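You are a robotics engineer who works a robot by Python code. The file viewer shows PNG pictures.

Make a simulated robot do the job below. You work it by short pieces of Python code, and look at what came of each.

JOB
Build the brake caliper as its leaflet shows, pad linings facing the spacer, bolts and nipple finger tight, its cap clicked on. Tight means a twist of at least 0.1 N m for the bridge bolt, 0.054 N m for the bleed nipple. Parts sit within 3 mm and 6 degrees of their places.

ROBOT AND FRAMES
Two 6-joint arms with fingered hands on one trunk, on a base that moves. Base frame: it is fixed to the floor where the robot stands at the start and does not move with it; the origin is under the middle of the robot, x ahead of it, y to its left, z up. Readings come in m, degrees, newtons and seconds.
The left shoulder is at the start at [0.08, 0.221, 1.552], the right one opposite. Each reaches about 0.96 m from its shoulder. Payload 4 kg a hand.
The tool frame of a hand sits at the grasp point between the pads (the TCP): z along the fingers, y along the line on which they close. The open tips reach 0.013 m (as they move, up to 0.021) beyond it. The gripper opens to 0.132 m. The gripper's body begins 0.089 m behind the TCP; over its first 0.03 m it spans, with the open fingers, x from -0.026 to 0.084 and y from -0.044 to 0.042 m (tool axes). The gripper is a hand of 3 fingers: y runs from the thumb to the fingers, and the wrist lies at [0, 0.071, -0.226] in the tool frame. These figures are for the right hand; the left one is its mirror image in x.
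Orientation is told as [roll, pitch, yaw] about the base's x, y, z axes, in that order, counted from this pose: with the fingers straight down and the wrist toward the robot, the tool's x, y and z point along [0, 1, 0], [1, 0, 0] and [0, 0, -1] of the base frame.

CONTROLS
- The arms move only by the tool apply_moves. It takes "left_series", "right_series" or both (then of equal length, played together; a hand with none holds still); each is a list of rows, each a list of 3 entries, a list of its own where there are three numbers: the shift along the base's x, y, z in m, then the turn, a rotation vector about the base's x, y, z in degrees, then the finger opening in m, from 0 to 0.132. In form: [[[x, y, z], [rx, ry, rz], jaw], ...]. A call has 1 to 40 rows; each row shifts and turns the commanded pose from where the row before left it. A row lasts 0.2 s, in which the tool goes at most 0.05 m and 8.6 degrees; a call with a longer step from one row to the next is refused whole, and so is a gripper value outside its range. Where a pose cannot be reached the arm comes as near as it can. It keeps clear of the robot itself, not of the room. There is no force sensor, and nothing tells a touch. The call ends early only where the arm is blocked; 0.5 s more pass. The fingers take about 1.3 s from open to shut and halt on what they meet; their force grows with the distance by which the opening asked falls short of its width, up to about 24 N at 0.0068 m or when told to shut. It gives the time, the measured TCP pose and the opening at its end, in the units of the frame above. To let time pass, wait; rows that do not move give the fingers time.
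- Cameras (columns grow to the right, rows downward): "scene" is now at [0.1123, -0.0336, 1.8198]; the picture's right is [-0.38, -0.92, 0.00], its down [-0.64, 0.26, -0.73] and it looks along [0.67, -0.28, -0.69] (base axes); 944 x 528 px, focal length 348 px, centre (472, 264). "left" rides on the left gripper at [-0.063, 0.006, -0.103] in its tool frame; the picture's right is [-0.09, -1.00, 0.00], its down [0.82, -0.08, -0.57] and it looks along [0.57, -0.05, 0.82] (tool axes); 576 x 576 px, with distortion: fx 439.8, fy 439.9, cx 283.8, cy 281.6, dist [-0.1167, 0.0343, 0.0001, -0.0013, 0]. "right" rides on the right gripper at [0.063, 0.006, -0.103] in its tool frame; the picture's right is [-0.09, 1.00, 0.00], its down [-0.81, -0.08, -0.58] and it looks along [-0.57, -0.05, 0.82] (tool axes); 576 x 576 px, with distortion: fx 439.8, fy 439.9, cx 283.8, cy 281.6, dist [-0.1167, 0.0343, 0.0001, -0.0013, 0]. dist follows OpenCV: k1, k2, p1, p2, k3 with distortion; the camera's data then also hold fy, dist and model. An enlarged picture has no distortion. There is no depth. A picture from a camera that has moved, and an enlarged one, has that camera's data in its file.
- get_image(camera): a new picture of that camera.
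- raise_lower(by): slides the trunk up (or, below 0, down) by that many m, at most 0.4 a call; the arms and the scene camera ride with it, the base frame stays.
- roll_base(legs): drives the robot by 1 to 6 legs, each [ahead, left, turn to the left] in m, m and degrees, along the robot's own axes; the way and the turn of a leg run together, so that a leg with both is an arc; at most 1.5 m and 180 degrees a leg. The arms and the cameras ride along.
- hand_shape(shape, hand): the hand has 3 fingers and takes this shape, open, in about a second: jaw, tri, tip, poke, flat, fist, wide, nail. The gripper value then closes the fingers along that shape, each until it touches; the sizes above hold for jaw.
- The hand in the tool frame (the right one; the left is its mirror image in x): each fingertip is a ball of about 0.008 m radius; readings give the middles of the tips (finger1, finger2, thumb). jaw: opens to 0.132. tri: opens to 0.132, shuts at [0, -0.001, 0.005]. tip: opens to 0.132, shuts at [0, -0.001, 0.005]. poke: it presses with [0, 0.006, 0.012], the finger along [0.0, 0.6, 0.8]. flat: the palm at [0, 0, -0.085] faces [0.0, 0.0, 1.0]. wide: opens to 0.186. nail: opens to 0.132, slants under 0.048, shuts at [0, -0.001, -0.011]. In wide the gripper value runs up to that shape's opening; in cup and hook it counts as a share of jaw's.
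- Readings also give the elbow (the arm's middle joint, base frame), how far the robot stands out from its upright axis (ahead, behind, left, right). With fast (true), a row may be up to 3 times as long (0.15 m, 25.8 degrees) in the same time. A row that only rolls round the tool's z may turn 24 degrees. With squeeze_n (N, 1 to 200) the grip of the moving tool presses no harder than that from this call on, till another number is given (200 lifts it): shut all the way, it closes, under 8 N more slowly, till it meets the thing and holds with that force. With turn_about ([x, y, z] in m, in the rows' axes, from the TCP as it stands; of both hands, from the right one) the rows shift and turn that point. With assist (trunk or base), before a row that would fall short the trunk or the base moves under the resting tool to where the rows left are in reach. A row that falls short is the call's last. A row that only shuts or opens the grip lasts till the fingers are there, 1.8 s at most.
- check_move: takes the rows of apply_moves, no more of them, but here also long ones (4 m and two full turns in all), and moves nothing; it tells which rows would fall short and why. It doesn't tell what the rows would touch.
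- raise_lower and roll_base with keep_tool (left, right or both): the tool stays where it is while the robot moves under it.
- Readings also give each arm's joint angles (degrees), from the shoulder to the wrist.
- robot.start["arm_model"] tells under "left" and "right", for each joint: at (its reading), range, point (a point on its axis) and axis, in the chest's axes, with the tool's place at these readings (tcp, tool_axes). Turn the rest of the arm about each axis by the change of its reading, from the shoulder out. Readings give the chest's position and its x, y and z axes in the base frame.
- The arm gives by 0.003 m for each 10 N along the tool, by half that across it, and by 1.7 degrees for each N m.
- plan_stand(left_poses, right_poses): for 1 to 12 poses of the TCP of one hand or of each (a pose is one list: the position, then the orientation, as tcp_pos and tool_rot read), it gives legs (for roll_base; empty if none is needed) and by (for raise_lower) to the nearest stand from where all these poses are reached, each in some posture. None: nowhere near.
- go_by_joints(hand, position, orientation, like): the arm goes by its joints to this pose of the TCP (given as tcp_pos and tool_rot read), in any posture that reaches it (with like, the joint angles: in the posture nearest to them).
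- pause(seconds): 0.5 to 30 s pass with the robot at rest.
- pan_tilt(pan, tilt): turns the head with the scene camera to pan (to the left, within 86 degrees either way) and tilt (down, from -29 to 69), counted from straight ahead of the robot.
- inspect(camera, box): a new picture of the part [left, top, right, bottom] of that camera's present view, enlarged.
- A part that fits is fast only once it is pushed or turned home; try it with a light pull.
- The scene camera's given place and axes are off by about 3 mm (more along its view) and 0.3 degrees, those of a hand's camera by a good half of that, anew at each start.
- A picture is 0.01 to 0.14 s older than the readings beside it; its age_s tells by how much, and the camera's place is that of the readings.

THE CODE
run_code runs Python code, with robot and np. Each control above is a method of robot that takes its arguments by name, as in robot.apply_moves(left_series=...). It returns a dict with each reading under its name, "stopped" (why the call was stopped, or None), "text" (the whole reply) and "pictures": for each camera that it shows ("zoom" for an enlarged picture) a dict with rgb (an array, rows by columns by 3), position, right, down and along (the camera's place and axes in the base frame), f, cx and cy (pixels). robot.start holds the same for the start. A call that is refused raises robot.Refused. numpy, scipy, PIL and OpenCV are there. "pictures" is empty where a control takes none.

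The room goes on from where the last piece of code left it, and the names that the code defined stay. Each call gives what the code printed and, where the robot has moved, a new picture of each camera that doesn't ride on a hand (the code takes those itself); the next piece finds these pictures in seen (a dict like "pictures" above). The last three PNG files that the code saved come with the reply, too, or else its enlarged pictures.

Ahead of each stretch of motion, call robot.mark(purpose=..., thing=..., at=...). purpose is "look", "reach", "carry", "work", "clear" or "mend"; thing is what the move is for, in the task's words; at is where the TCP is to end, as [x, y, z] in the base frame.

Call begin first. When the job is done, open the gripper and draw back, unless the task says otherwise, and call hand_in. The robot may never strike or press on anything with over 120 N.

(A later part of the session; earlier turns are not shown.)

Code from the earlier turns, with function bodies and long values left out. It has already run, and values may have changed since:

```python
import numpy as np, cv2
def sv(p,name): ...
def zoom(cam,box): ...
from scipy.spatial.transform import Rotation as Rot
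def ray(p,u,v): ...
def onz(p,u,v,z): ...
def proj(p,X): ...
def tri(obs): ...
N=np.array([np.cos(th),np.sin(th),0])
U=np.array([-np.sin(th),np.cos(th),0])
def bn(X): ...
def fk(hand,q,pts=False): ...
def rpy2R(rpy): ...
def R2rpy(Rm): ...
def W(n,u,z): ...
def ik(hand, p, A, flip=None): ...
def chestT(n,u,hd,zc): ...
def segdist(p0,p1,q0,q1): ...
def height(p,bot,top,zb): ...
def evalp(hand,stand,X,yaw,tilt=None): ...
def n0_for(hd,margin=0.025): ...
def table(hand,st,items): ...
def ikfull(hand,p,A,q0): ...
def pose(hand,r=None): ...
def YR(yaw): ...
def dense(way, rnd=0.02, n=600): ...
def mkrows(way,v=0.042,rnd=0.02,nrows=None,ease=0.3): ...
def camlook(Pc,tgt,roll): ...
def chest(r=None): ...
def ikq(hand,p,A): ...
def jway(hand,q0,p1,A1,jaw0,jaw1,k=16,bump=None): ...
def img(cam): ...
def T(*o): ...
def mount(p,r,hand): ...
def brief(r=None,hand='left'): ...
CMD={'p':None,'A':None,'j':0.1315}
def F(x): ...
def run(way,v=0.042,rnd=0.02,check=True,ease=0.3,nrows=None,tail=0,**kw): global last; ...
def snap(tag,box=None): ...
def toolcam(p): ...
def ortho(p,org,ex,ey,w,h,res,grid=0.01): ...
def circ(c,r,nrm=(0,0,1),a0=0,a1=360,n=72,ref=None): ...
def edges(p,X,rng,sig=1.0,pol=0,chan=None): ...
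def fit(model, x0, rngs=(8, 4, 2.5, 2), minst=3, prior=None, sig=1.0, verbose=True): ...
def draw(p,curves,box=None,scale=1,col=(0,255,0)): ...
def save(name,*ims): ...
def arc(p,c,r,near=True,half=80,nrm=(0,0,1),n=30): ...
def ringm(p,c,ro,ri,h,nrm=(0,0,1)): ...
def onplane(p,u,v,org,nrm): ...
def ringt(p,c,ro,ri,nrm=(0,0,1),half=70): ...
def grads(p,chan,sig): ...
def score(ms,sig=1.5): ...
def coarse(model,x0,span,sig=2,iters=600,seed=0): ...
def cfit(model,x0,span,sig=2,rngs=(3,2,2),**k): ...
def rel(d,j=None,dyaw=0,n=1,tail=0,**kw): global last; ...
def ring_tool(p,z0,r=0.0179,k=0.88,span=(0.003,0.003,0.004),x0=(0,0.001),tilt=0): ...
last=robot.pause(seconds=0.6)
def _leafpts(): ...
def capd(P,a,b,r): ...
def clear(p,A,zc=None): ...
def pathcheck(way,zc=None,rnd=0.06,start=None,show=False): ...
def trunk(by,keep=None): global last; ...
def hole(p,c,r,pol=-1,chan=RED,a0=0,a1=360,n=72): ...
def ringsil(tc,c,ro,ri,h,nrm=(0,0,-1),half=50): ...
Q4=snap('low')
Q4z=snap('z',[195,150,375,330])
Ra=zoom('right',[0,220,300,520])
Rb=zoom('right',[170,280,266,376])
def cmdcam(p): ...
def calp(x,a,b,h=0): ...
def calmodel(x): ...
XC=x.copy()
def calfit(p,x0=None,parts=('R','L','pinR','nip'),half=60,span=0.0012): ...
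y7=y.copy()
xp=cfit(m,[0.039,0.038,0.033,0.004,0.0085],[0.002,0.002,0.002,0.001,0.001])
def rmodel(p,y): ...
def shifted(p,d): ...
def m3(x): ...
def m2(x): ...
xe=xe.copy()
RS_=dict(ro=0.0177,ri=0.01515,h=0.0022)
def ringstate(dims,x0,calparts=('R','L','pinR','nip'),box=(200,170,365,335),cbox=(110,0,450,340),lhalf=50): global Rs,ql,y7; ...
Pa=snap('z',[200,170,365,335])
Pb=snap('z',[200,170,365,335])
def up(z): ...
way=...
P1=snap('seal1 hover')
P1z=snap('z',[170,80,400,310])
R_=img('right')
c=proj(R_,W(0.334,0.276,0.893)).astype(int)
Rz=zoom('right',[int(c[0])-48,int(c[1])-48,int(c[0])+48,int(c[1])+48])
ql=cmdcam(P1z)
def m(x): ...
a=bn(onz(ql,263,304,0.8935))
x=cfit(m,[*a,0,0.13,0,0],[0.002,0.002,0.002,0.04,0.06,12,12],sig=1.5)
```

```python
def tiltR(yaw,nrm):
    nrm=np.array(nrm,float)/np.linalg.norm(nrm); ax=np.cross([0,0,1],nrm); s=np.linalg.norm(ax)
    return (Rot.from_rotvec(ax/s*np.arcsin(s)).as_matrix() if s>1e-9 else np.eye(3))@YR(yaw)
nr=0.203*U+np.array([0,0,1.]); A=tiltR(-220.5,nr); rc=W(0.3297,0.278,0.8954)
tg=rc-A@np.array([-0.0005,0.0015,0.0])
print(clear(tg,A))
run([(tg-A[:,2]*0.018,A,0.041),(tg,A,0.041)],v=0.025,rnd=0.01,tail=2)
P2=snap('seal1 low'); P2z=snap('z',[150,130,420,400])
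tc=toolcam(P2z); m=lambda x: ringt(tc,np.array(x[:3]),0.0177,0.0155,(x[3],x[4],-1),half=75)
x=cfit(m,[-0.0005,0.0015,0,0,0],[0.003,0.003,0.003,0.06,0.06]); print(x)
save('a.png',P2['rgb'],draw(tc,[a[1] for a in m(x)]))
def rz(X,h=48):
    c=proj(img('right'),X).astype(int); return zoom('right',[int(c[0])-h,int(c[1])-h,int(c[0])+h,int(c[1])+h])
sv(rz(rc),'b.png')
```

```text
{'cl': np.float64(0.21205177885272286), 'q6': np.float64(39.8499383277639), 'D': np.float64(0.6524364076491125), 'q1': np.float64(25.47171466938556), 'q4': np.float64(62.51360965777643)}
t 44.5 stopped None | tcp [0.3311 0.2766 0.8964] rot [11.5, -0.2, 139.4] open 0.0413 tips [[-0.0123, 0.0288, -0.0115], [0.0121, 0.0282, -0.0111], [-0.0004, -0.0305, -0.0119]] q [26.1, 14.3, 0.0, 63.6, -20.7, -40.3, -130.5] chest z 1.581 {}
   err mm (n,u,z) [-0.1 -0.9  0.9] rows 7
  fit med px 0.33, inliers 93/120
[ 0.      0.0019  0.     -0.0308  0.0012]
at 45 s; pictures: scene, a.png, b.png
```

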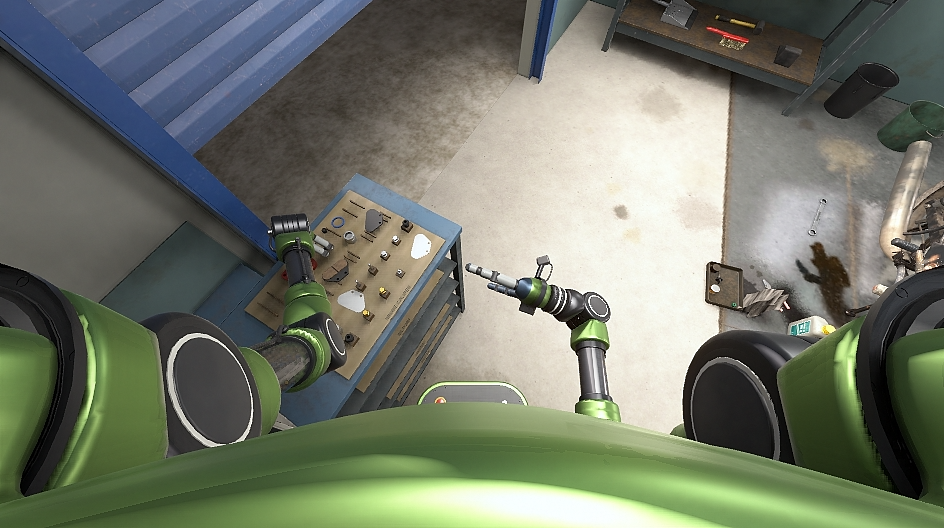

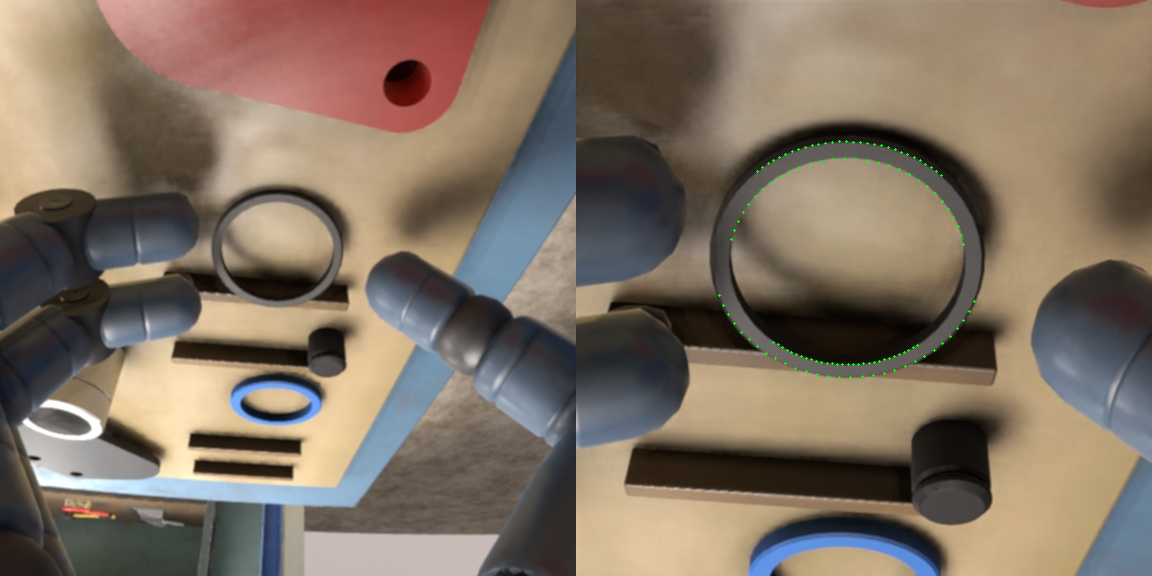

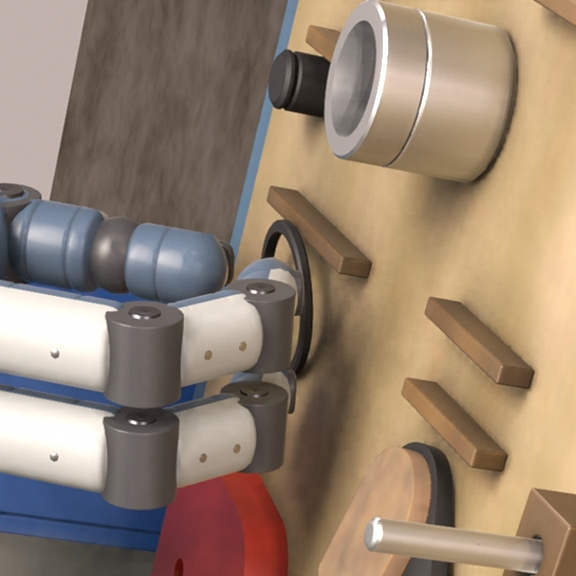

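```python
def trel(d,**k):
    w=CMD['A']@np.array(d,float); rel([w@N,w@U,w[2]],**k)
trel([0.0003,0.0003,0.006],n=2,tail=2)
Pa=snap('z',[150,130,420,400])
rel([0,0,0],j=0.0,squeeze_n=5)
Pb=snap('z',[150,130,420,400])
robot.mark(purpose='carry',thing='piston seal (second)',at=F(W(0.352,0.7955,0.931)))
rel([0,0,0.032],n=4,tail=1)
Pc=snap('z',[200,170,365,335]); save('a.png',Pa['rgb'],Pb['rgb']); sv(Pc,'b.png')
```

```text
t 45.6 stopped None | tcp [0.3312 0.2765 0.8905] rot [11.5, -0.1, 139.4] open 0.0413 tips [[-0.0123, 0.0288, -0.0115], [0.0121, 0.0282, -0.0111], [-0.0004, -0.0305, -0.0119]] q [25.9, 14.8, 0.0, 61.8, -21.5, -39.1, -129.5] chest z 1.581 {}
   err mm [0.3 0.4 0.8]
t 46.9 stopped None | tcp [0.3313 0.2765 0.8906] rot [11.5, -0.1, 139.4] open 0.0228 tips [[-0.0117, 0.0193, -0.0109], [0.012, 0.0202, -0.0116], [-0.0001, -0.02, -0.0121]] q [25.9, 14.8, 0.0, 61.8, -21.5, -39.1, -129.5] chest z 1.581 {}
   err mm [0.4 0.5 0.9]
t 48.2 stopped None | tcp [0.3323 0.2755 0.9231] rot [11.5, -0.1, 139.4] open 0.0227 tips [[-0.0117, 0.0193, -0.0109], [0.012, 0.0202, -0.0116], [-0.0001, -0.02, -0.0121]] q [25.9, 13.0, 0.0, 69.8, -19.1, -45.0, -132.7] chest z 1.581 {}
   err mm [ 1.4 -0.5  1.4]
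at 48 s; pictures: scene, a.png, b.png
```

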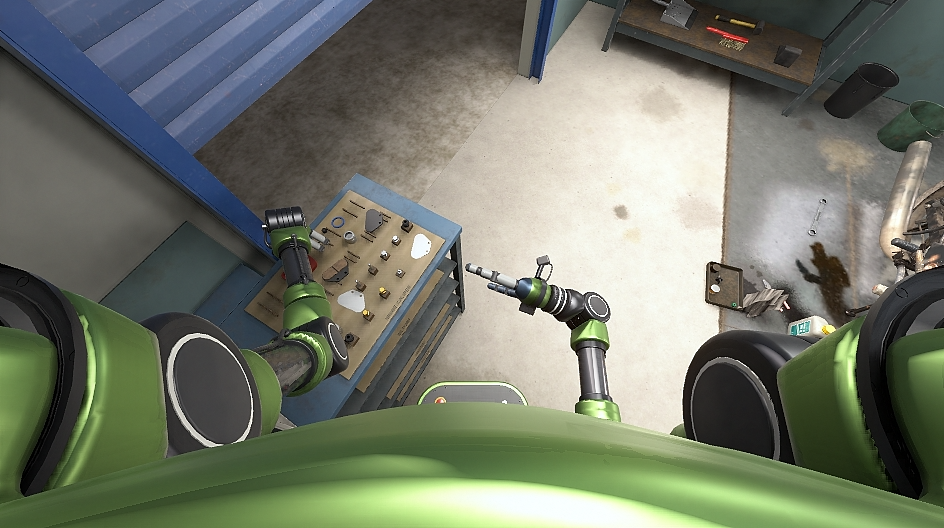

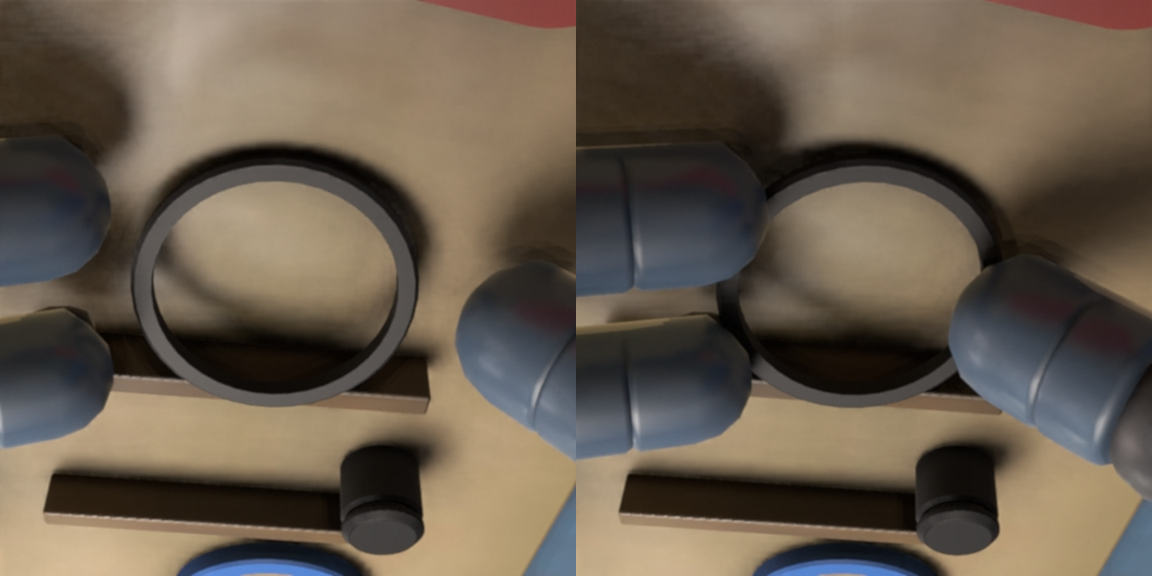

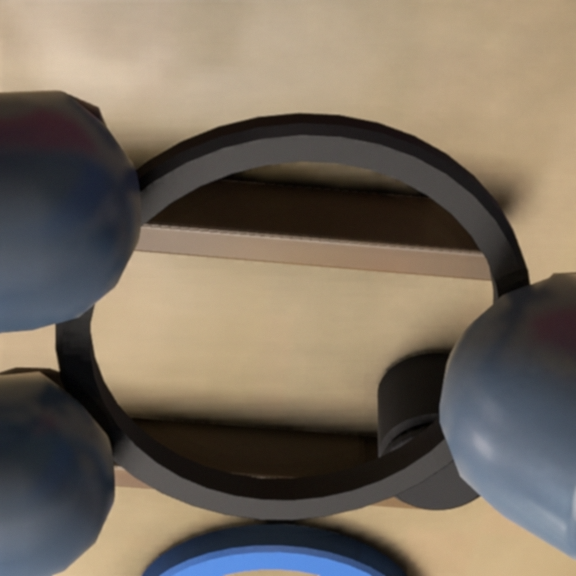

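```python
def lean(p,A,lim=112.0):
    c,Rc=chest()
    for _ in range(8):
        s=ik('left',Rc.T@(p-c),Rc.T@A)
        if s is None or s['q6']<=lim+0.05: break
        ax=Rc@np.cross(s['a'],s['f']); ax/=np.linalg.norm(ax)
        A=Rot.from_rotvec(ax*np.radians(s['q6']-lim)*0.75).as_matrix()@A
    return A
def leaned(way,rnd=0.04,k=60,lim=112.0):
    t,Pd,Rd,Jd=dense([(CMD['p'],CMD['A'],CMD['j'])]+list(way),rnd)
    idx=np.round(np.linspace(0,len(t)-1,k)).astype(int)[1:]
    out=[(Pd[i],lean(Pd[i],Rd[i].as_matrix(),lim),Jd[i]) for i in idx]
    mx=max(np.degrees(Rot.from_matrix(o[1]@Rd[i].as_matrix().T).magnitude()) for o,i in zip(out,idx))
    print('max lean %.1f, at end %.1f'%(mx,np.degrees(Rot.from_matrix(out[-1][1]@way[-1][1].T).magnitude())))
    return out
def go(way,rnd=0.04,v=0.042,tail=2,mincl=0.02,lim=112.0,**kw):
    w=leaned(way,rnd,lim=lim); o=pathcheck(w,rnd=0)
    if o['cl']<mincl: print('NOT RUN: clearance'); return False
    return run(w,rnd=0,v=v,tail=tail,**kw)
tc=toolcam(Pc); m=lambda x: ringsil(tc,np.array(x[:3]),0.0177,0.01515,0.0022,(x[3],x[4],-1),half=55)
xh=cfit(m,[-0.001,0.001,-0.006,0,0],[0.002,0.002,0.003,0.08,0.08]); print('in hand',xh)
for yw in (-10.5,0,10):
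    print(yw,[{k:round(float(v),3) for k,v in clear(W(0.352,0.7955,z),YR(yw)).items()} for z in (0.931,0.975)])
```

```text
fit med px 0.26, inliers 74/120
in hand [-0.0023 -0.0001 -0.0111 -0.0281 -0.0802]
Traceback (most recent call last):
  File "code55", line 24, in <module>
    print(yw,[{k:round(float(v),3) for k,v in clear(W(0.352,0.7955,z),YR(yw)).items()} for z in (0.931,0.975)])
                                              ^^^^^^^^^^^^^^^^^^^^^^^^^^^^^^^^^^^^^
AttributeError: 'NoneType' object has no attribute 'items'
at 48 s; pictures: none, as the robot has not moved
```

```python
def tab(X,yaws,zcs=(1.565,1.581)):
    for zc in zcs:
        o=[]
        for yw in yaws:
            e=clear(X,YR(yw),zc); o.append('%d: --'%yw if e is None else '%d: c%d w%d D%d'%(yw,e['cl']*1000,e['q6'],e['D']*1000))
        print('zc',zc,'z',round(X[2],3),' | '.join(o))
tab(W(0.352,0.7955,0.931),(-100,-40,-10,0,10,20,30))
tab(W(0.352,0.7955,0.975),(-100,-40,-10,0,10,20,30))
print(chest(),last['left_joint angles'],ik('left',chest()[1].T@(CMD['p']-chest()[0]),chest()[1].T@CMD['A']))
```

```text
zc 1.565 z 0.931 -100: c2 w92 D666 | -40: c48 w109 D709 | -10: c52 w110 D713 | 0: c47 w109 D711 | 10: c40 w109 D708 | 20: c32 w108 D703 | 30: c23 w106 D697
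zc 1.581 z 0.931 -100: c13 w89 D676 | -40: c56 w102 D718 | -10: -- | 0: c69 w100 D720 | 10: c62 w103 D717 | 20: c49 w103 D713 | 30: c37 w102 D707
zc 1.565 z 0.975 -100: c17 w99 D640 | -40: c46 w120 D684 | -10: c49 w122 D688 | 0: c47 w121 D687 | 10: c43 w120 D683 | 20: c39 w117 D679 | 30: c34 w115 D672
zc 1.581 z 0.975 -100: c27 w96 D649 | -40: c61 w117 D693 | -10: c64 w118 D697 | 0: c61 w117 D695 | 10: c56 w116 D692 | 20: c51 w114 D687 | 30: c45 w112 D681
(array([0.4771, 0.2474, 1.581 ]), array([[-0.1839,  0.983 ,  0.0003],
       [-0.983 , -0.1839, -0.0015],
       [-0.0014, -0.0005,  1.    ]])) [25.9, 13.0, 0.0, 69.8, -19.1, -45.0, -132.7] {'q1': np.float64(25.30184406855937), 'q2': np.float64(13.567985732125475), 'q4': np.float64(68.78053265065515), 'q6': np.float64(44.60398802331173), 'q5': np.float64(20.285653697286005), 'w': array([ 0.4908,  0.4188, -0.4374]), 'el': array([ 0.1888,  0.276 , -0.3554]), 'f': array([ 0.896 ,  0.4236, -0.1331]), 'a': array([ 0.4546,  0.4842, -0.7476]), 'up': array([0.1204, 0.0569, 0.9911]), 'D': np.float64(0.6347120671388615)}
at 48 s; pictures: none, as the robot has not moved
```

```python
A=YR(20); tg=W(0.352,0.7955,0.939)-A@np.array([-0.0005,0.0,0]); 
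hv=tg.copy(); hv[2]=0.99
way=[(up(0.97),CMD['A'],0),(W(0.333,0.40,1.0),YR(-170),0),(W(0.335,0.55,1.005),YR(-85),0),(W(0.345,0.70,1.0),YR(-10),0),(hv,A,0),(tg,A,0)]
go(way,rnd=0.03)
Q4=snap('low'); Q4z=snap('z',[200,170,365,335]); save('a.png',Q4['rgb'],Q4z['rgb'])
Ra=zoom('right',[0,220,300,520]); Rb=zoom('right',[170,280,266,376]); save('b.png',Ra['rgb'],Rb['rgb'])
```

```text
max lean 28.0, at end 0.0
path: clearance 0.031  wrist 113  reach 0.708  q1 89
Traceback (most recent call last):
  File "code57", line 5, in <module>
    go(way,rnd=0.03)
    ~~^^^^^^^^^^^^^^
  File "code55", line 20, in go
    return run(w,rnd=0,v=v,tail=tail,**kw)
  File "code28", line 11, in run
    t=robot.check_move(left_series=rows)['text']
      ~~~~~~~~~~~~~~~~^^^^^^^^^^^^^^^^^^
Refused: the rows must be a list of 1 to 40 entries
at 48 s; pictures: none, as the robot has not moved
```

```python
def run(way,v=0.042,rnd=0.02,check=True,ease=0.3,nrows=None,tail=0,**kw):
    global last
    w=[(CMD['p'],CMD['A'],CMD['j'])]+list(way)
    rows,ps=mkrows(w,v=v,rnd=rnd,ease=ease,nrows=nrows)
    if len(rows)+tail>40:
        rows,ps=mkrows(w,v=0.047,rnd=rnd,ease=0.12)
    rows+= [[[0,0,0],[0,0,0],rows[-1][2]]]*tail
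    chunks=[rows] if len(rows)<=40 else [rows[:len(rows)//2],rows[len(rows)//2:]]
    if check:
        rr=rows[:len(rows)-tail]
        while len(rr)>40:
            rr=[[F(np.add(a[0],b[0])),F((Rot.from_rotvec(b[1],degrees=True)*Rot.from_rotvec(a[1],degrees=True)).as_rotvec(degrees=True)),b[2]] for a,b in zip(rr[::2],rr[1::2])]+(rr[-1:] if len(rr)%2 else [])
        t=robot.check_move(left_series=rr)['text']
        if not t.startswith('every row'):
            print('NOT RUN:',t[:600]); return False
    for ch in chunks:
        last=robot.apply_moves(left_series=ch,**kw)
        if last['stopped'] is not None: print('STOPPED',last['text'][-600:]); break
    CMD['p'],CMD['A'],CMD['j']=np.array(w[-1][0],float),w[-1][1],w[-1][2]
    p,A=pose('left'); brief(); print('   err mm (n,u,z)',np.round((bn(p)-bn(CMD['p']))*1000,1),'rows',len(rows))
    return last['stopped'] is None
A=YR(15); tg=W(0.352,0.7955,0.939)-A@np.array([-0.0005,0.0,0]); hv=tg.copy(); hv[2]=0.985
way=[(up(0.96),CMD['A'],0),(W(0.333,0.48,1.0),YR(-160),0),(W(0.345,0.72,1.0),YR(-85),0),(hv,A,0),(tg,A,0)]
ok=go(way,rnd=0.03)
if ok:
    Q4=snap('low'); Q4z=snap('z',[200,170,365,335]); save('a.png',Q4['rgb'],Q4z['rgb'])
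    Ra=zoom('right',[0,220,300,520]); Rb=zoom('right',[170,280,266,376]); save('b.png',Ra['rgb'],Rb['rgb'])
```

```text
max lean 24.0, at end 0.0
path: clearance 0.029  wrist 113  reach 0.711  q1 88
t 56.1 stopped None | tcp [0.3512 0.7957 0.9407] rot [0.0, -0.3, 15.0] open 0.0228 tips [[-0.0117, 0.0193, -0.0109], [0.012, 0.0202, -0.0116], [-0.0001, -0.02, -0.0121]] q [88.5, 38.7, 0.0, 32.7, 17.8, -107.1, 26.8] chest z 1.5806 {}
   err mm (n,u,z) [-0.3 -0.1  1.7] rows 39
at 56 s; pictures: scene, a.png, b.png
```

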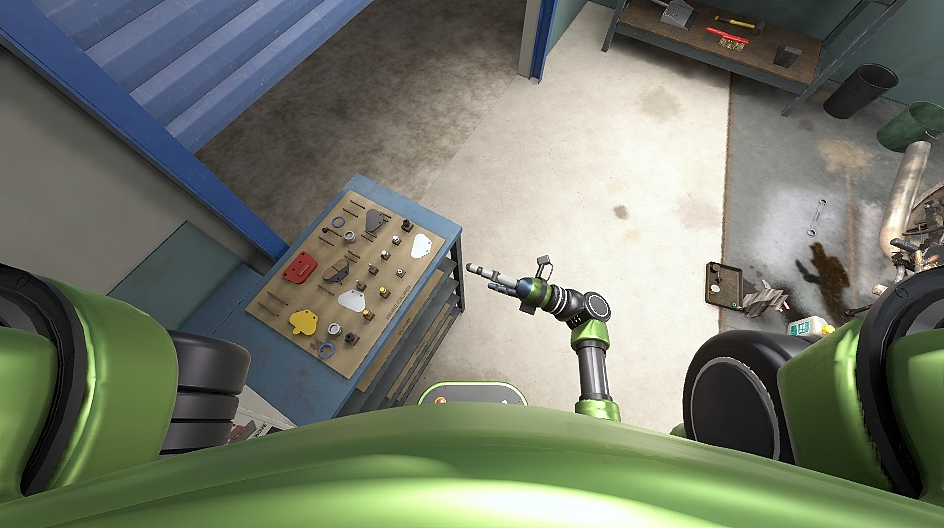

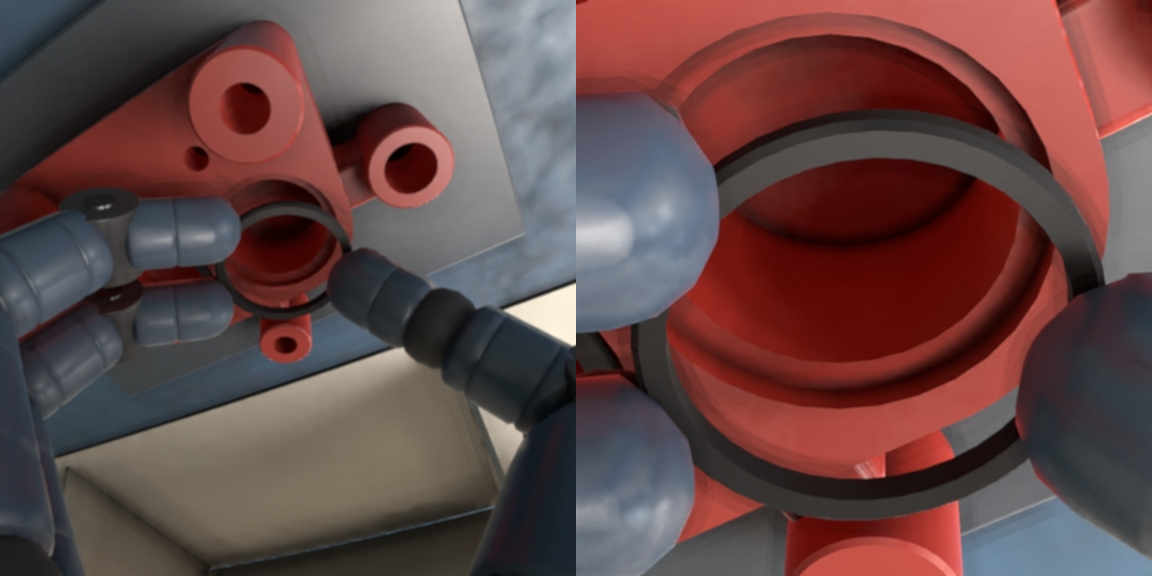

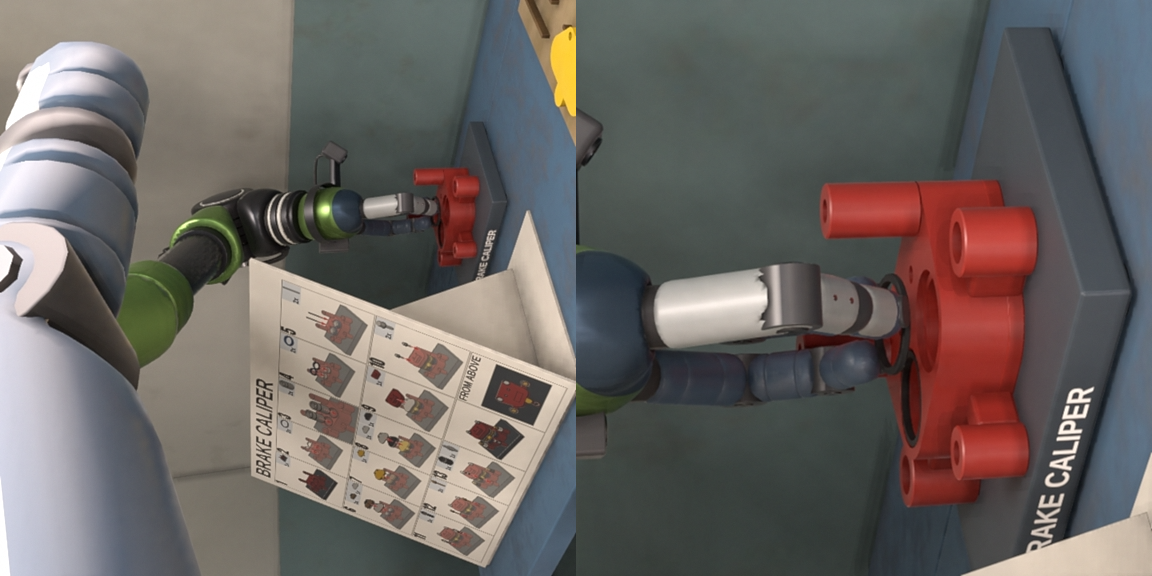

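```python
def calfeat(q,y,parts):
    X=XC; o=[]
    for k in parts:
        nm,a0,a1=(k,0,360) if isinstance(k,str) else k
        sg=-1 if nm.endswith('R') else 1; n=max(12,int((a1-a0)/8))
        if nm in('L','R'): o.append(hole(q,calp(y,0,sg*X[4]),X[5],a0=a0,a1=a1,n=n))
        elif nm.startswith('pin'): o.append(hole(q,calp(y,X[6],sg*X[7]),X[8],a0=a0,a1=a1,n=n//2+4))
        elif nm=='nip': o.append(hole(q,calp(y,X[9],0,X[10]),X[11],a0=a0,a1=a1,n=n//2+4))
        elif nm.startswith('posto'): o.append(hole(q,calp(y,xp[0],sg*xp[1],xp[2]),xp[4],pol=0,chan=None,a0=a0,a1=a1,n=n))
        elif nm.startswith('post'): o.append(hole(q,calp(y,xp[0],sg*xp[1],xp[2]),xp[3],a0=a0,a1=a1,n=n))
        elif nm.startswith('ear'): o.append(hole(q,calp(y,xe[0],sg*xe[1],xe[2]),xe[3],a0=a0,a1=a1,n=n))
    return o
def calfit(p,parts,x0=None,span=0.002,psi=0.004):
    q=cmdcam(p); m=lambda y: calfeat(q,y,parts)
    y=cfit(m,y7 if x0 is None else x0,[span,span,span,psi]); return y,m(y)
Q5z=snap('z',[130,20,490,380])
y,ms=calfit(Q5z,['postR','earR','pinR','nip',('R',120,240),('R',-50,50)],span=0.003); print(y,y7)
save('a.png',draw(ms[0][0],[a[1] for a in ms],scale=1.5))
yR=y
```

```text
fit med px 0.27, inliers 138/169
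[ 0.3559  0.8177  0.9328 -0.0049] [ 0.352   0.8158  0.9341 -0.0068]
at 56 s; pictures: a.png
```

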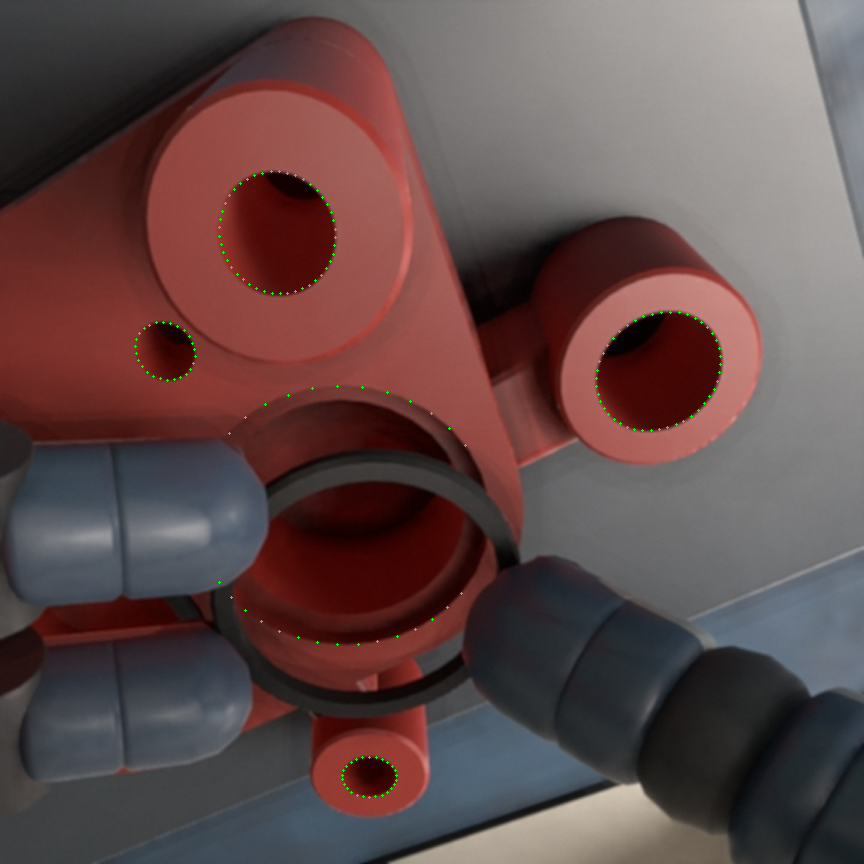

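```python
def rcal(y,box=(170,280,266,376),span=14):
    Rc=zoom('right',list(box)); d=cfit(lambda d: rmodel(shifted(Rc,d),y),[0,0],[span,span],sig=1.5); return shifted(Rc,d),d
def ringstate(dims,x0,y,pz,rarcs=(1,),span=(0.0015,0.0015,0.002,0.08,0.08),half=52):
    Rs,d=rcal(y); ql=cmdcam(pz)
    def m3(x):
        c=W(*x[:3]); nr=x[3]*N+x[4]*U+[0,0,1]; nr/=np.linalg.norm(nr); o=ringsil(ql,c,dims['ro'],dims['ri'],dims['h'],nr,half=half)
        if rarcs=='all': return o+ringsil(Rs,c,dims['ro'],dims['ri'],dims['h'],nr,half=62)
        dd=Rs['position']-c; b=c-dims['h']*nr
        return o+[(Rs,circ(b,dims['ro'],nr,a,a+65,20,ref=dd)) for a in (-90,25)]+[(Rs,circ(c,dims['ro'],nr,a,a+35,12,ref=dd)) for a in (-125,90)]
    x=cfit(m3,x0,span,sig=1.5)
    print('shift',d,'ring',x.round(5),'boreL',bn(calp(y,0,XC[4])),'boreR',bn(calp(y,0,-XC[4])))
    c=proj(Rs,W(*x[:3])).astype(int)
    save('b.png',draw(Rs,[a[1] for a in m3(x)[4:]],[c[0]-50,c[1]-70,c[0]+50,c[1]+70],4),draw(ql,[a[1] for a in m3(x)[:4]]))
    return x
a=bn(onz(cmdcam(Q4z),292,322,0.9465)); print(a)
x=ringstate(RS_,[*a,0,0],yR,Q4z,span=(0.003,0.003,0.003,0.1,0.1))
```

```text
[0.354  0.795  0.9465]
  fit med px 0.48, inliers 114/150
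  fit med px 0.28, inliers 145/184
shift [-2.5986 12.4642] ring [ 0.353   0.7953  0.9473 -0.0716 -0.0754] boreL [0.356  0.838  0.9328] boreR [0.3558 0.7973 0.9328]
at 56 s; pictures: b.png
```

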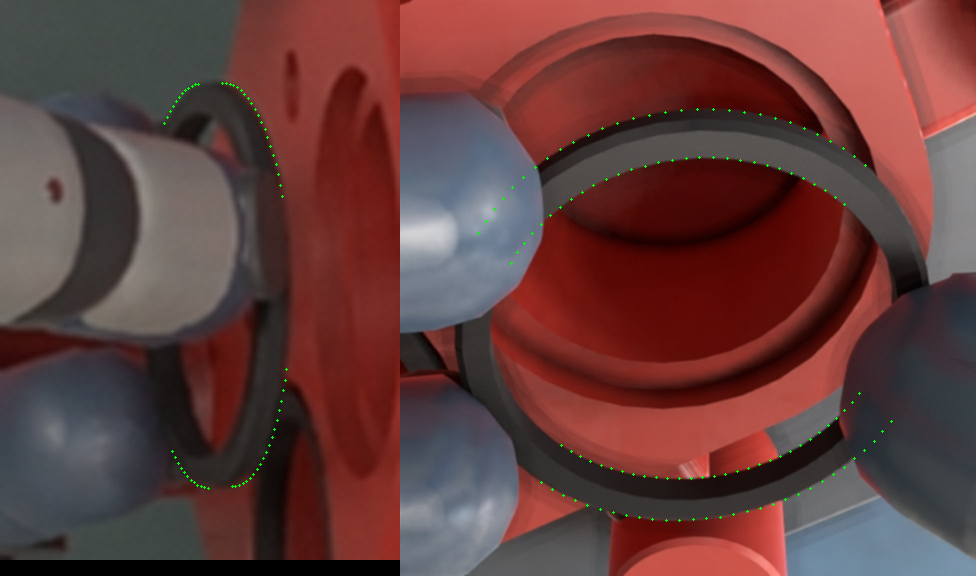

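```python
rel([0.0028,0.002,-0.0077],n=3,tail=3)
Q4z=snap('z',[200,170,365,335]); Q5z=snap('z',[130,20,490,380])
yR,ms=calfit(Q5z,['postR','earR','pinR','nip',('R',-50,50)],x0=yR); print(yR)
x=ringstate(RS_,x+[0.0028,0.002,-0.0077,0,0],yR,Q4z,span=(0.001,0.001,0.001,0.02,0.02))
sv(snap('full'),'a.png')
```

```text
t 58.1 stopped None | tcp [0.3553 0.7969 0.9317] rot [0.0, -0.4, 15.0] open 0.0228 tips [[-0.0117, 0.0193, -0.0109], [0.012, 0.0202, -0.0116], [-0.0001, -0.02, -0.0121]] q [88.5, 42.1, 0.0, 24.9, 17.4, -102.8, 25.5] chest z 1.5806 {}
   err mm [ 0.9 -0.9  0.4]
  fit med px 0.31, inliers 116/154
[ 0.3556  0.818   0.9327 -0.0041]
  fit med px 0.55, inliers 101/150
  fit med px 0.27, inliers 154/184
shift [-2.7273  8.291 ] ring [ 0.3558  0.7973  0.9395 -0.0731 -0.0756] boreL [0.3557 0.8383 0.9327] boreR [0.3555 0.7976 0.9327]
at 58 s; pictures: scene, b.png, a.png
```

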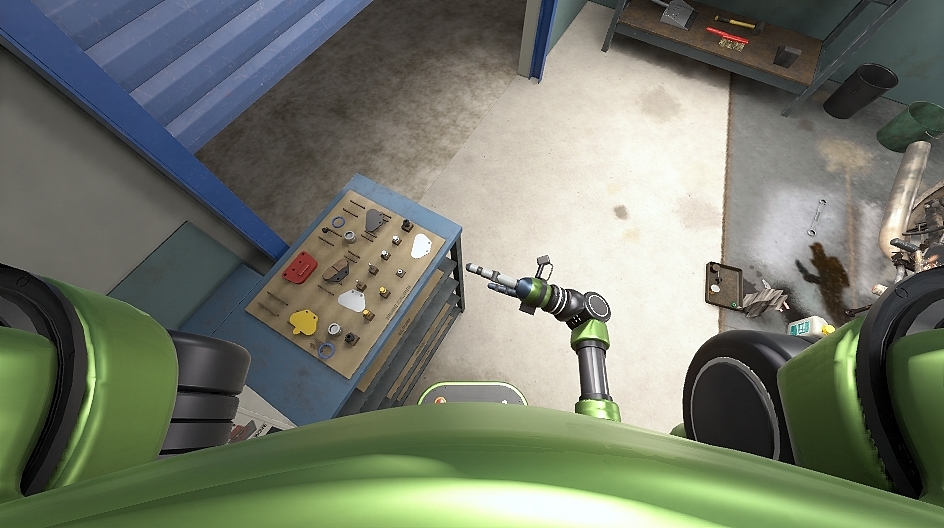

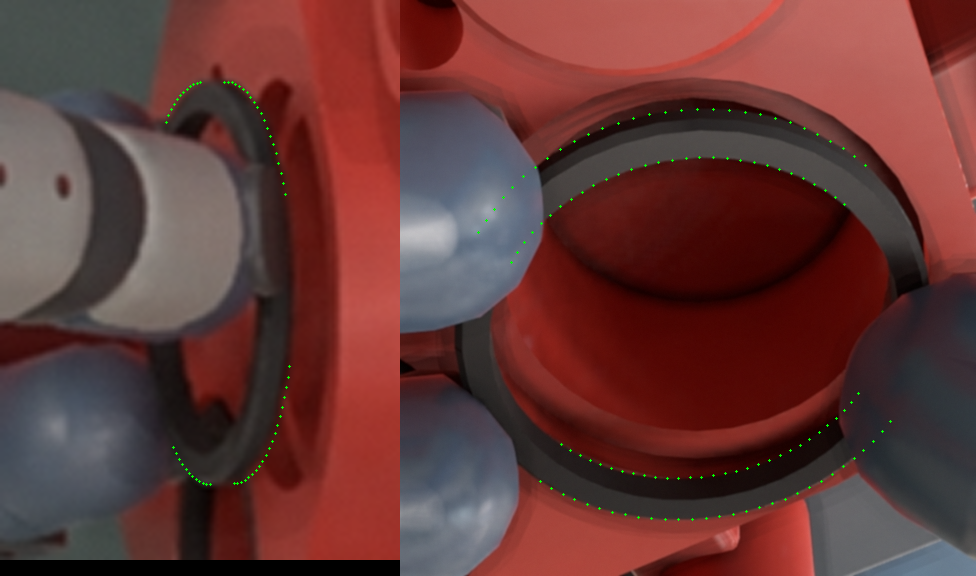

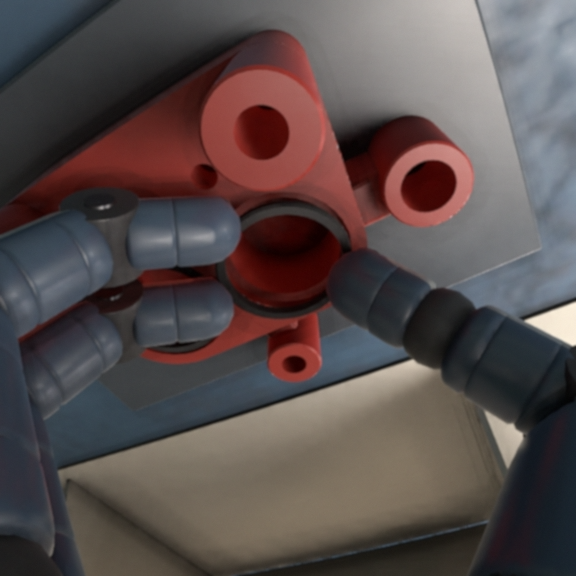

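```python
rel([-0.0003,0.0002,-0.0017],n=1,tail=3)
robot.mark(purpose='clear',thing='piston seal (second)',at=F(CMD['p']))
rel([0,0,0],j=0.029,tail=2)
Pb=snap('z',[200,170,365,335]); save('a.png',snap('full')['rgb'],Pb['rgb'])
sv(zoom('right',[185,295,245,355]),'b.png')
```

```text
t 59.0 stopped None | tcp [0.3545 0.7968 0.9308] rot [0.0, -0.4, 15.0] open 0.0228 tips [[-0.0117, 0.0193, -0.0109], [0.012, 0.0202, -0.0116], [-0.0001, -0.02, -0.0121]] q [88.5, 42.5, 0.0, 23.6, 17.3, -102.0, 25.2] chest z 1.5806 {}
   err mm [ 0.4 -1.2  1.2]
t 60.2 stopped None | tcp [0.3545 0.7967 0.9309] rot [0.0, -0.4, 15.0] open 0.029 tips [[-0.0118, 0.0218, -0.0109], [0.0121, 0.0228, -0.0103], [0.0005, -0.024, -0.0115]] q [88.5, 42.5, 0.0, 23.6, 17.3, -102.0, 25.2] chest z 1.5806 {}
   err mm [ 0.4 -1.2  1.3]
at 60 s; pictures: scene, a.png, b.png
```

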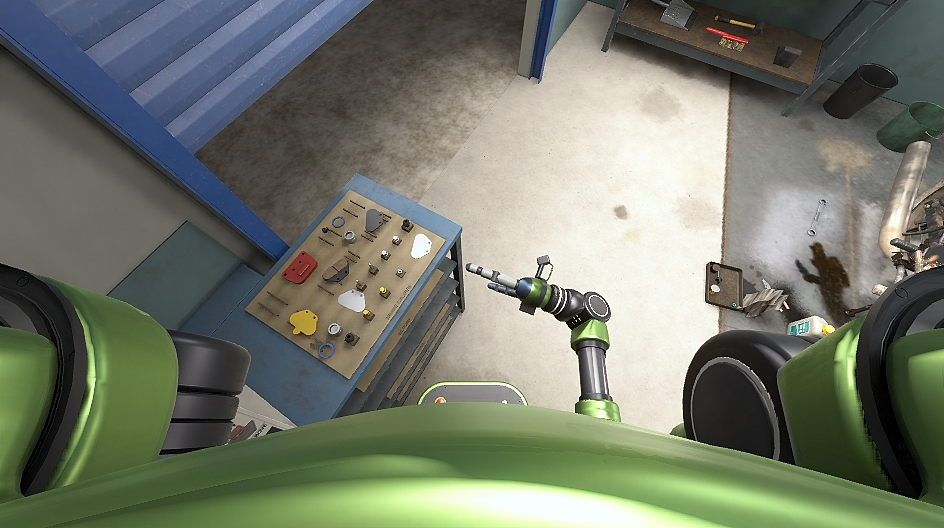

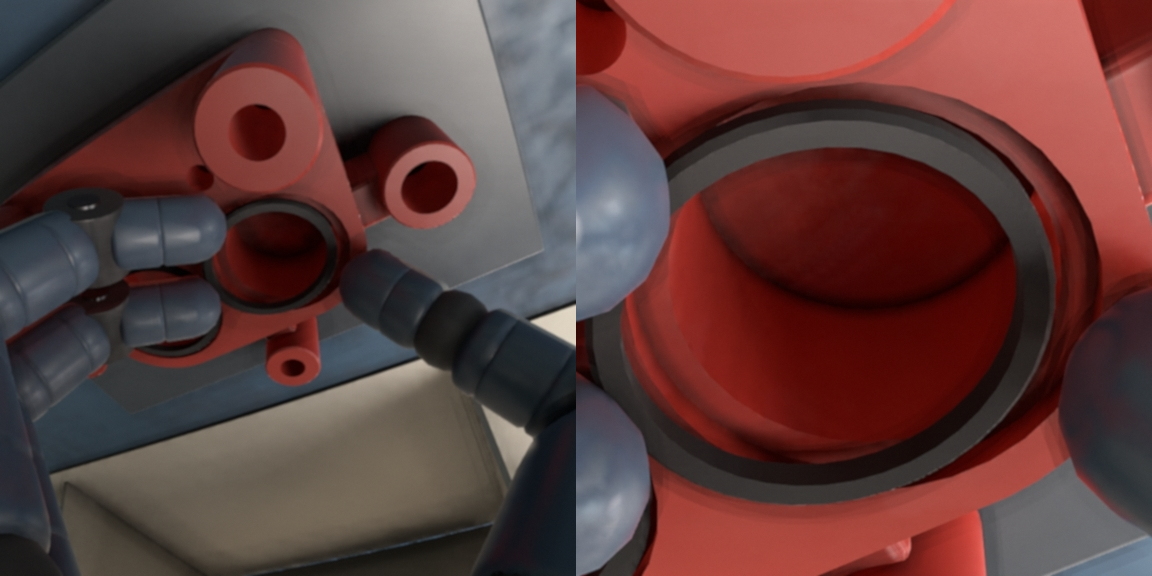

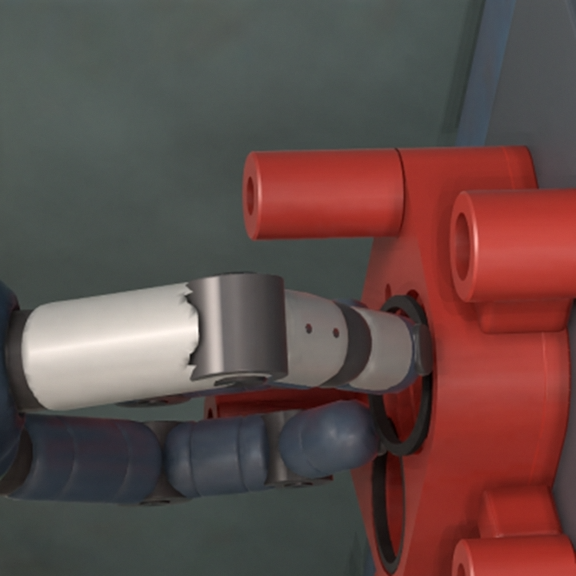

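```python
Pb=snap('z',[190,165,365,340]); Q5z=snap('z',[130,20,490,380])
yR,ms=calfit(Q5z,['postR','earR','pinR','nip',('R',-20,70)],x0=yR); print(yR)
a=bn(onz(cmdcam(Pb),262,300,0.937)); print(a)
x=ringstate(RS_,[*a,-0.08,-0.12],yR,Pb,span=(0.002,0.002,0.003,0.1,0.1),half=60)
print('tool y dir',CMD['A'][:,1]@N,CMD['A'][:,1]@U)
sv(Pb,'a.png')
```

```text
fit med px 0.50, inliers 115/154
[ 0.3562  0.8183  0.9334 -0.0059]
[0.3599 0.7996 0.937 ]
  fit med px 0.73, inliers 90/150
  fit med px 0.27, inliers 150/184
shift [-0.7537  8.5549] ring [ 0.3574  0.8005  0.9365 -0.1205 -0.1213] boreL [0.3563 0.8387 0.9334] boreR [0.3561 0.7979 0.9334]
tool y dir 0.5664062369248328 0.8241261886220159
at 60 s; pictures: b.png, a.png
```

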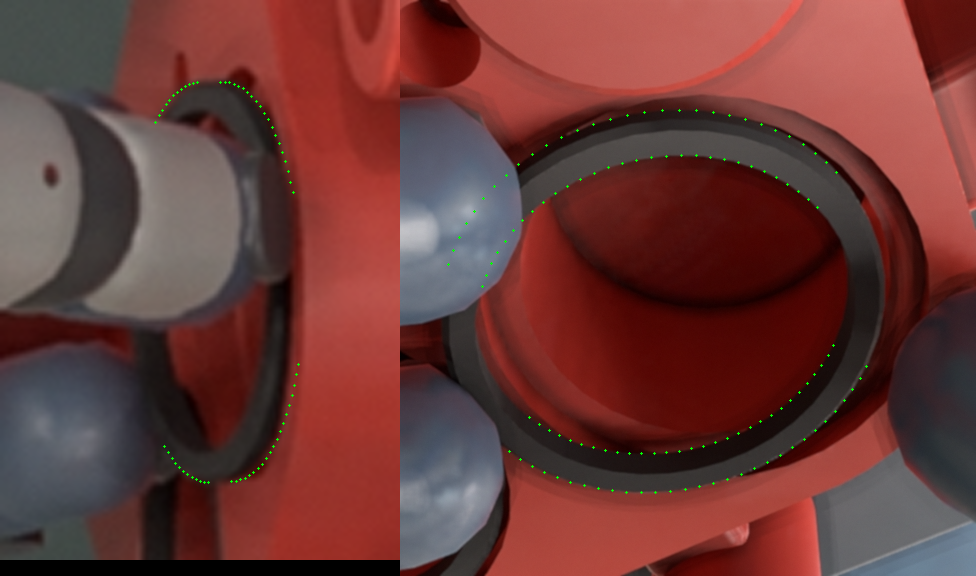

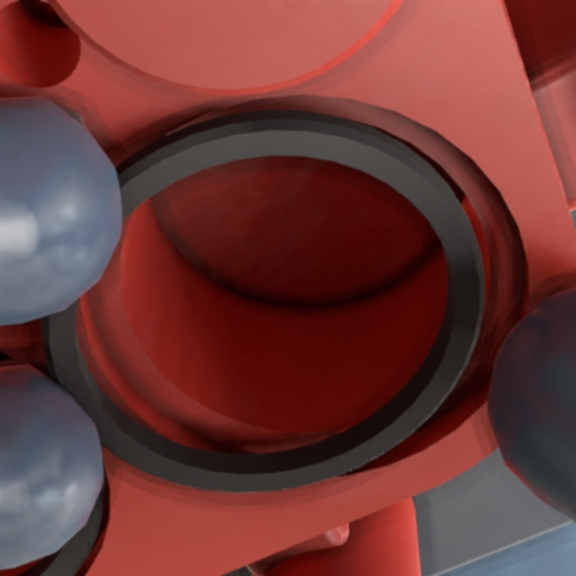

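```python
robot.mark(purpose='mend',thing='piston seal (second)',at=F(CMD['p']))
rel([-0.0016,-0.0031,0.0004],n=2,tail=3)
Pa=snap('z',[190,165,365,340])
a=bn(onz(cmdcam(Pa),262,300,0.937))
Q5z=snap('z',[130,20,490,380]); yR,ms=calfit(Q5z,['postR','earR','pinR','nip'],x0=yR); print(yR)
x=ringstate(RS_,[*a,-0.12,-0.12],yR,Pa,span=(0.002,0.002,0.003,0.1,0.1),half=60)
```

```text
t 61.3 stopped None | tcp [0.3533 0.7928 0.9298] rot [0.0, -0.4, 15.0] open 0.0287 tips [[-0.0118, 0.0218, -0.0109], [0.0121, 0.0228, -0.0103], [0.0005, -0.024, -0.0115]] q [88.3, 41.0, 0.0, 26.6, 17.5, -103.3, 25.8] chest z 1.5806 {}
   err mm [ 0.8 -2.1 -0.2]
  fit med px 0.49, inliers 99/142
[ 0.356   0.8184  0.9337 -0.0053]
  fit med px 0.75, inliers 104/150
  fit med px 0.30, inliers 136/184
shift [0.5596 7.5118] ring [ 0.3562  0.7975  0.9368 -0.1231 -0.1286] boreL [0.3561 0.8388 0.9337] boreR [0.3559 0.7981 0.9337]
at 61 s; pictures: scene, b.png
```

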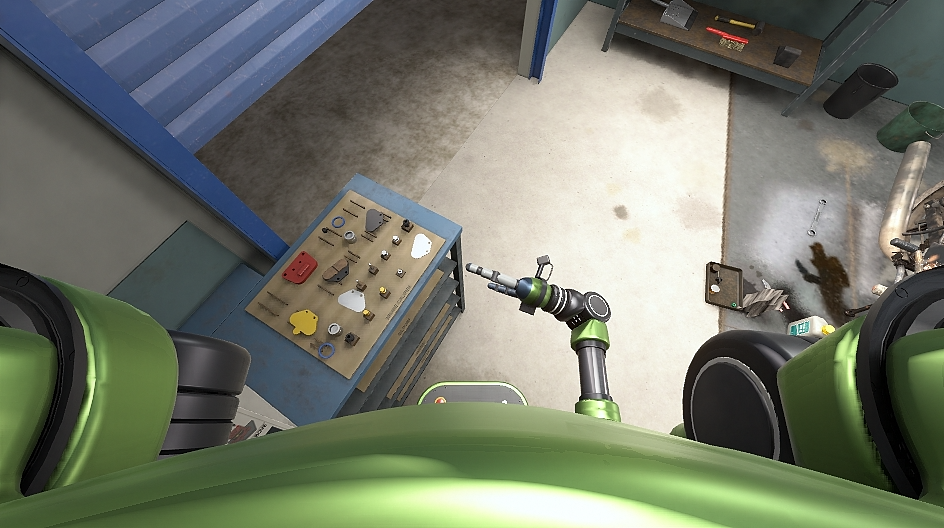

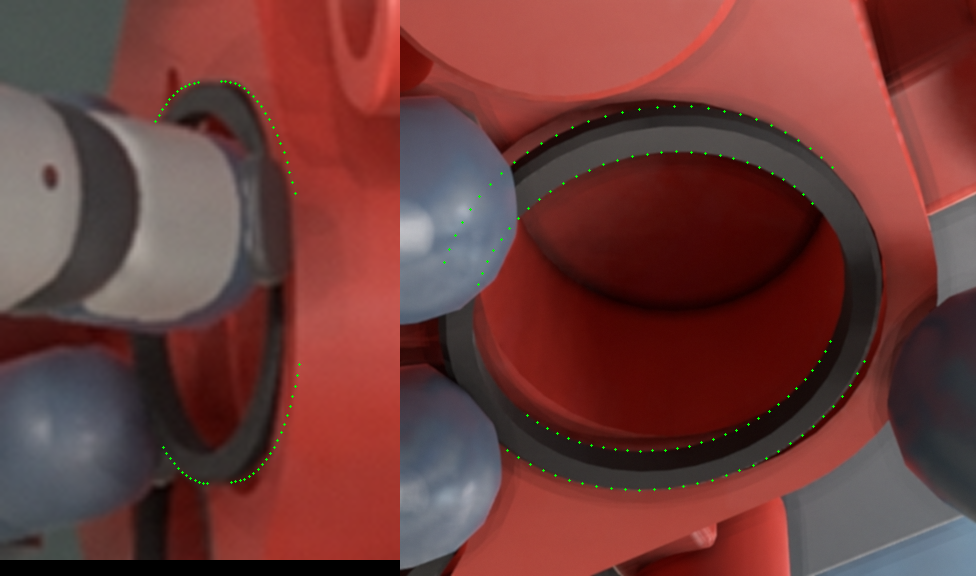

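```python
rel([0,0,0],j=0.038,tail=2)
Pb=snap('z',[190,165,365,340]); save('a.png',snap('full')['rgb'],Pb['rgb'])
sv(zoom('right',[185,295,245,355]),'b.png')
```

```text
t 62.5 stopped None | tcp [0.3532 0.7929 0.9298] rot [0.0, -0.4, 15.0] open 0.0387 tips [[-0.0123, 0.0269, -0.0105], [0.0124, 0.0276, -0.0113], [-0.0001, -0.0278, -0.0118]] q [88.3, 41.0, 0.0, 26.6, 17.5, -103.4, 25.8] chest z 1.5806 {}
   err mm [ 0.7 -2.  -0.2]
at 63 s; pictures: scene, a.png, b.png
```

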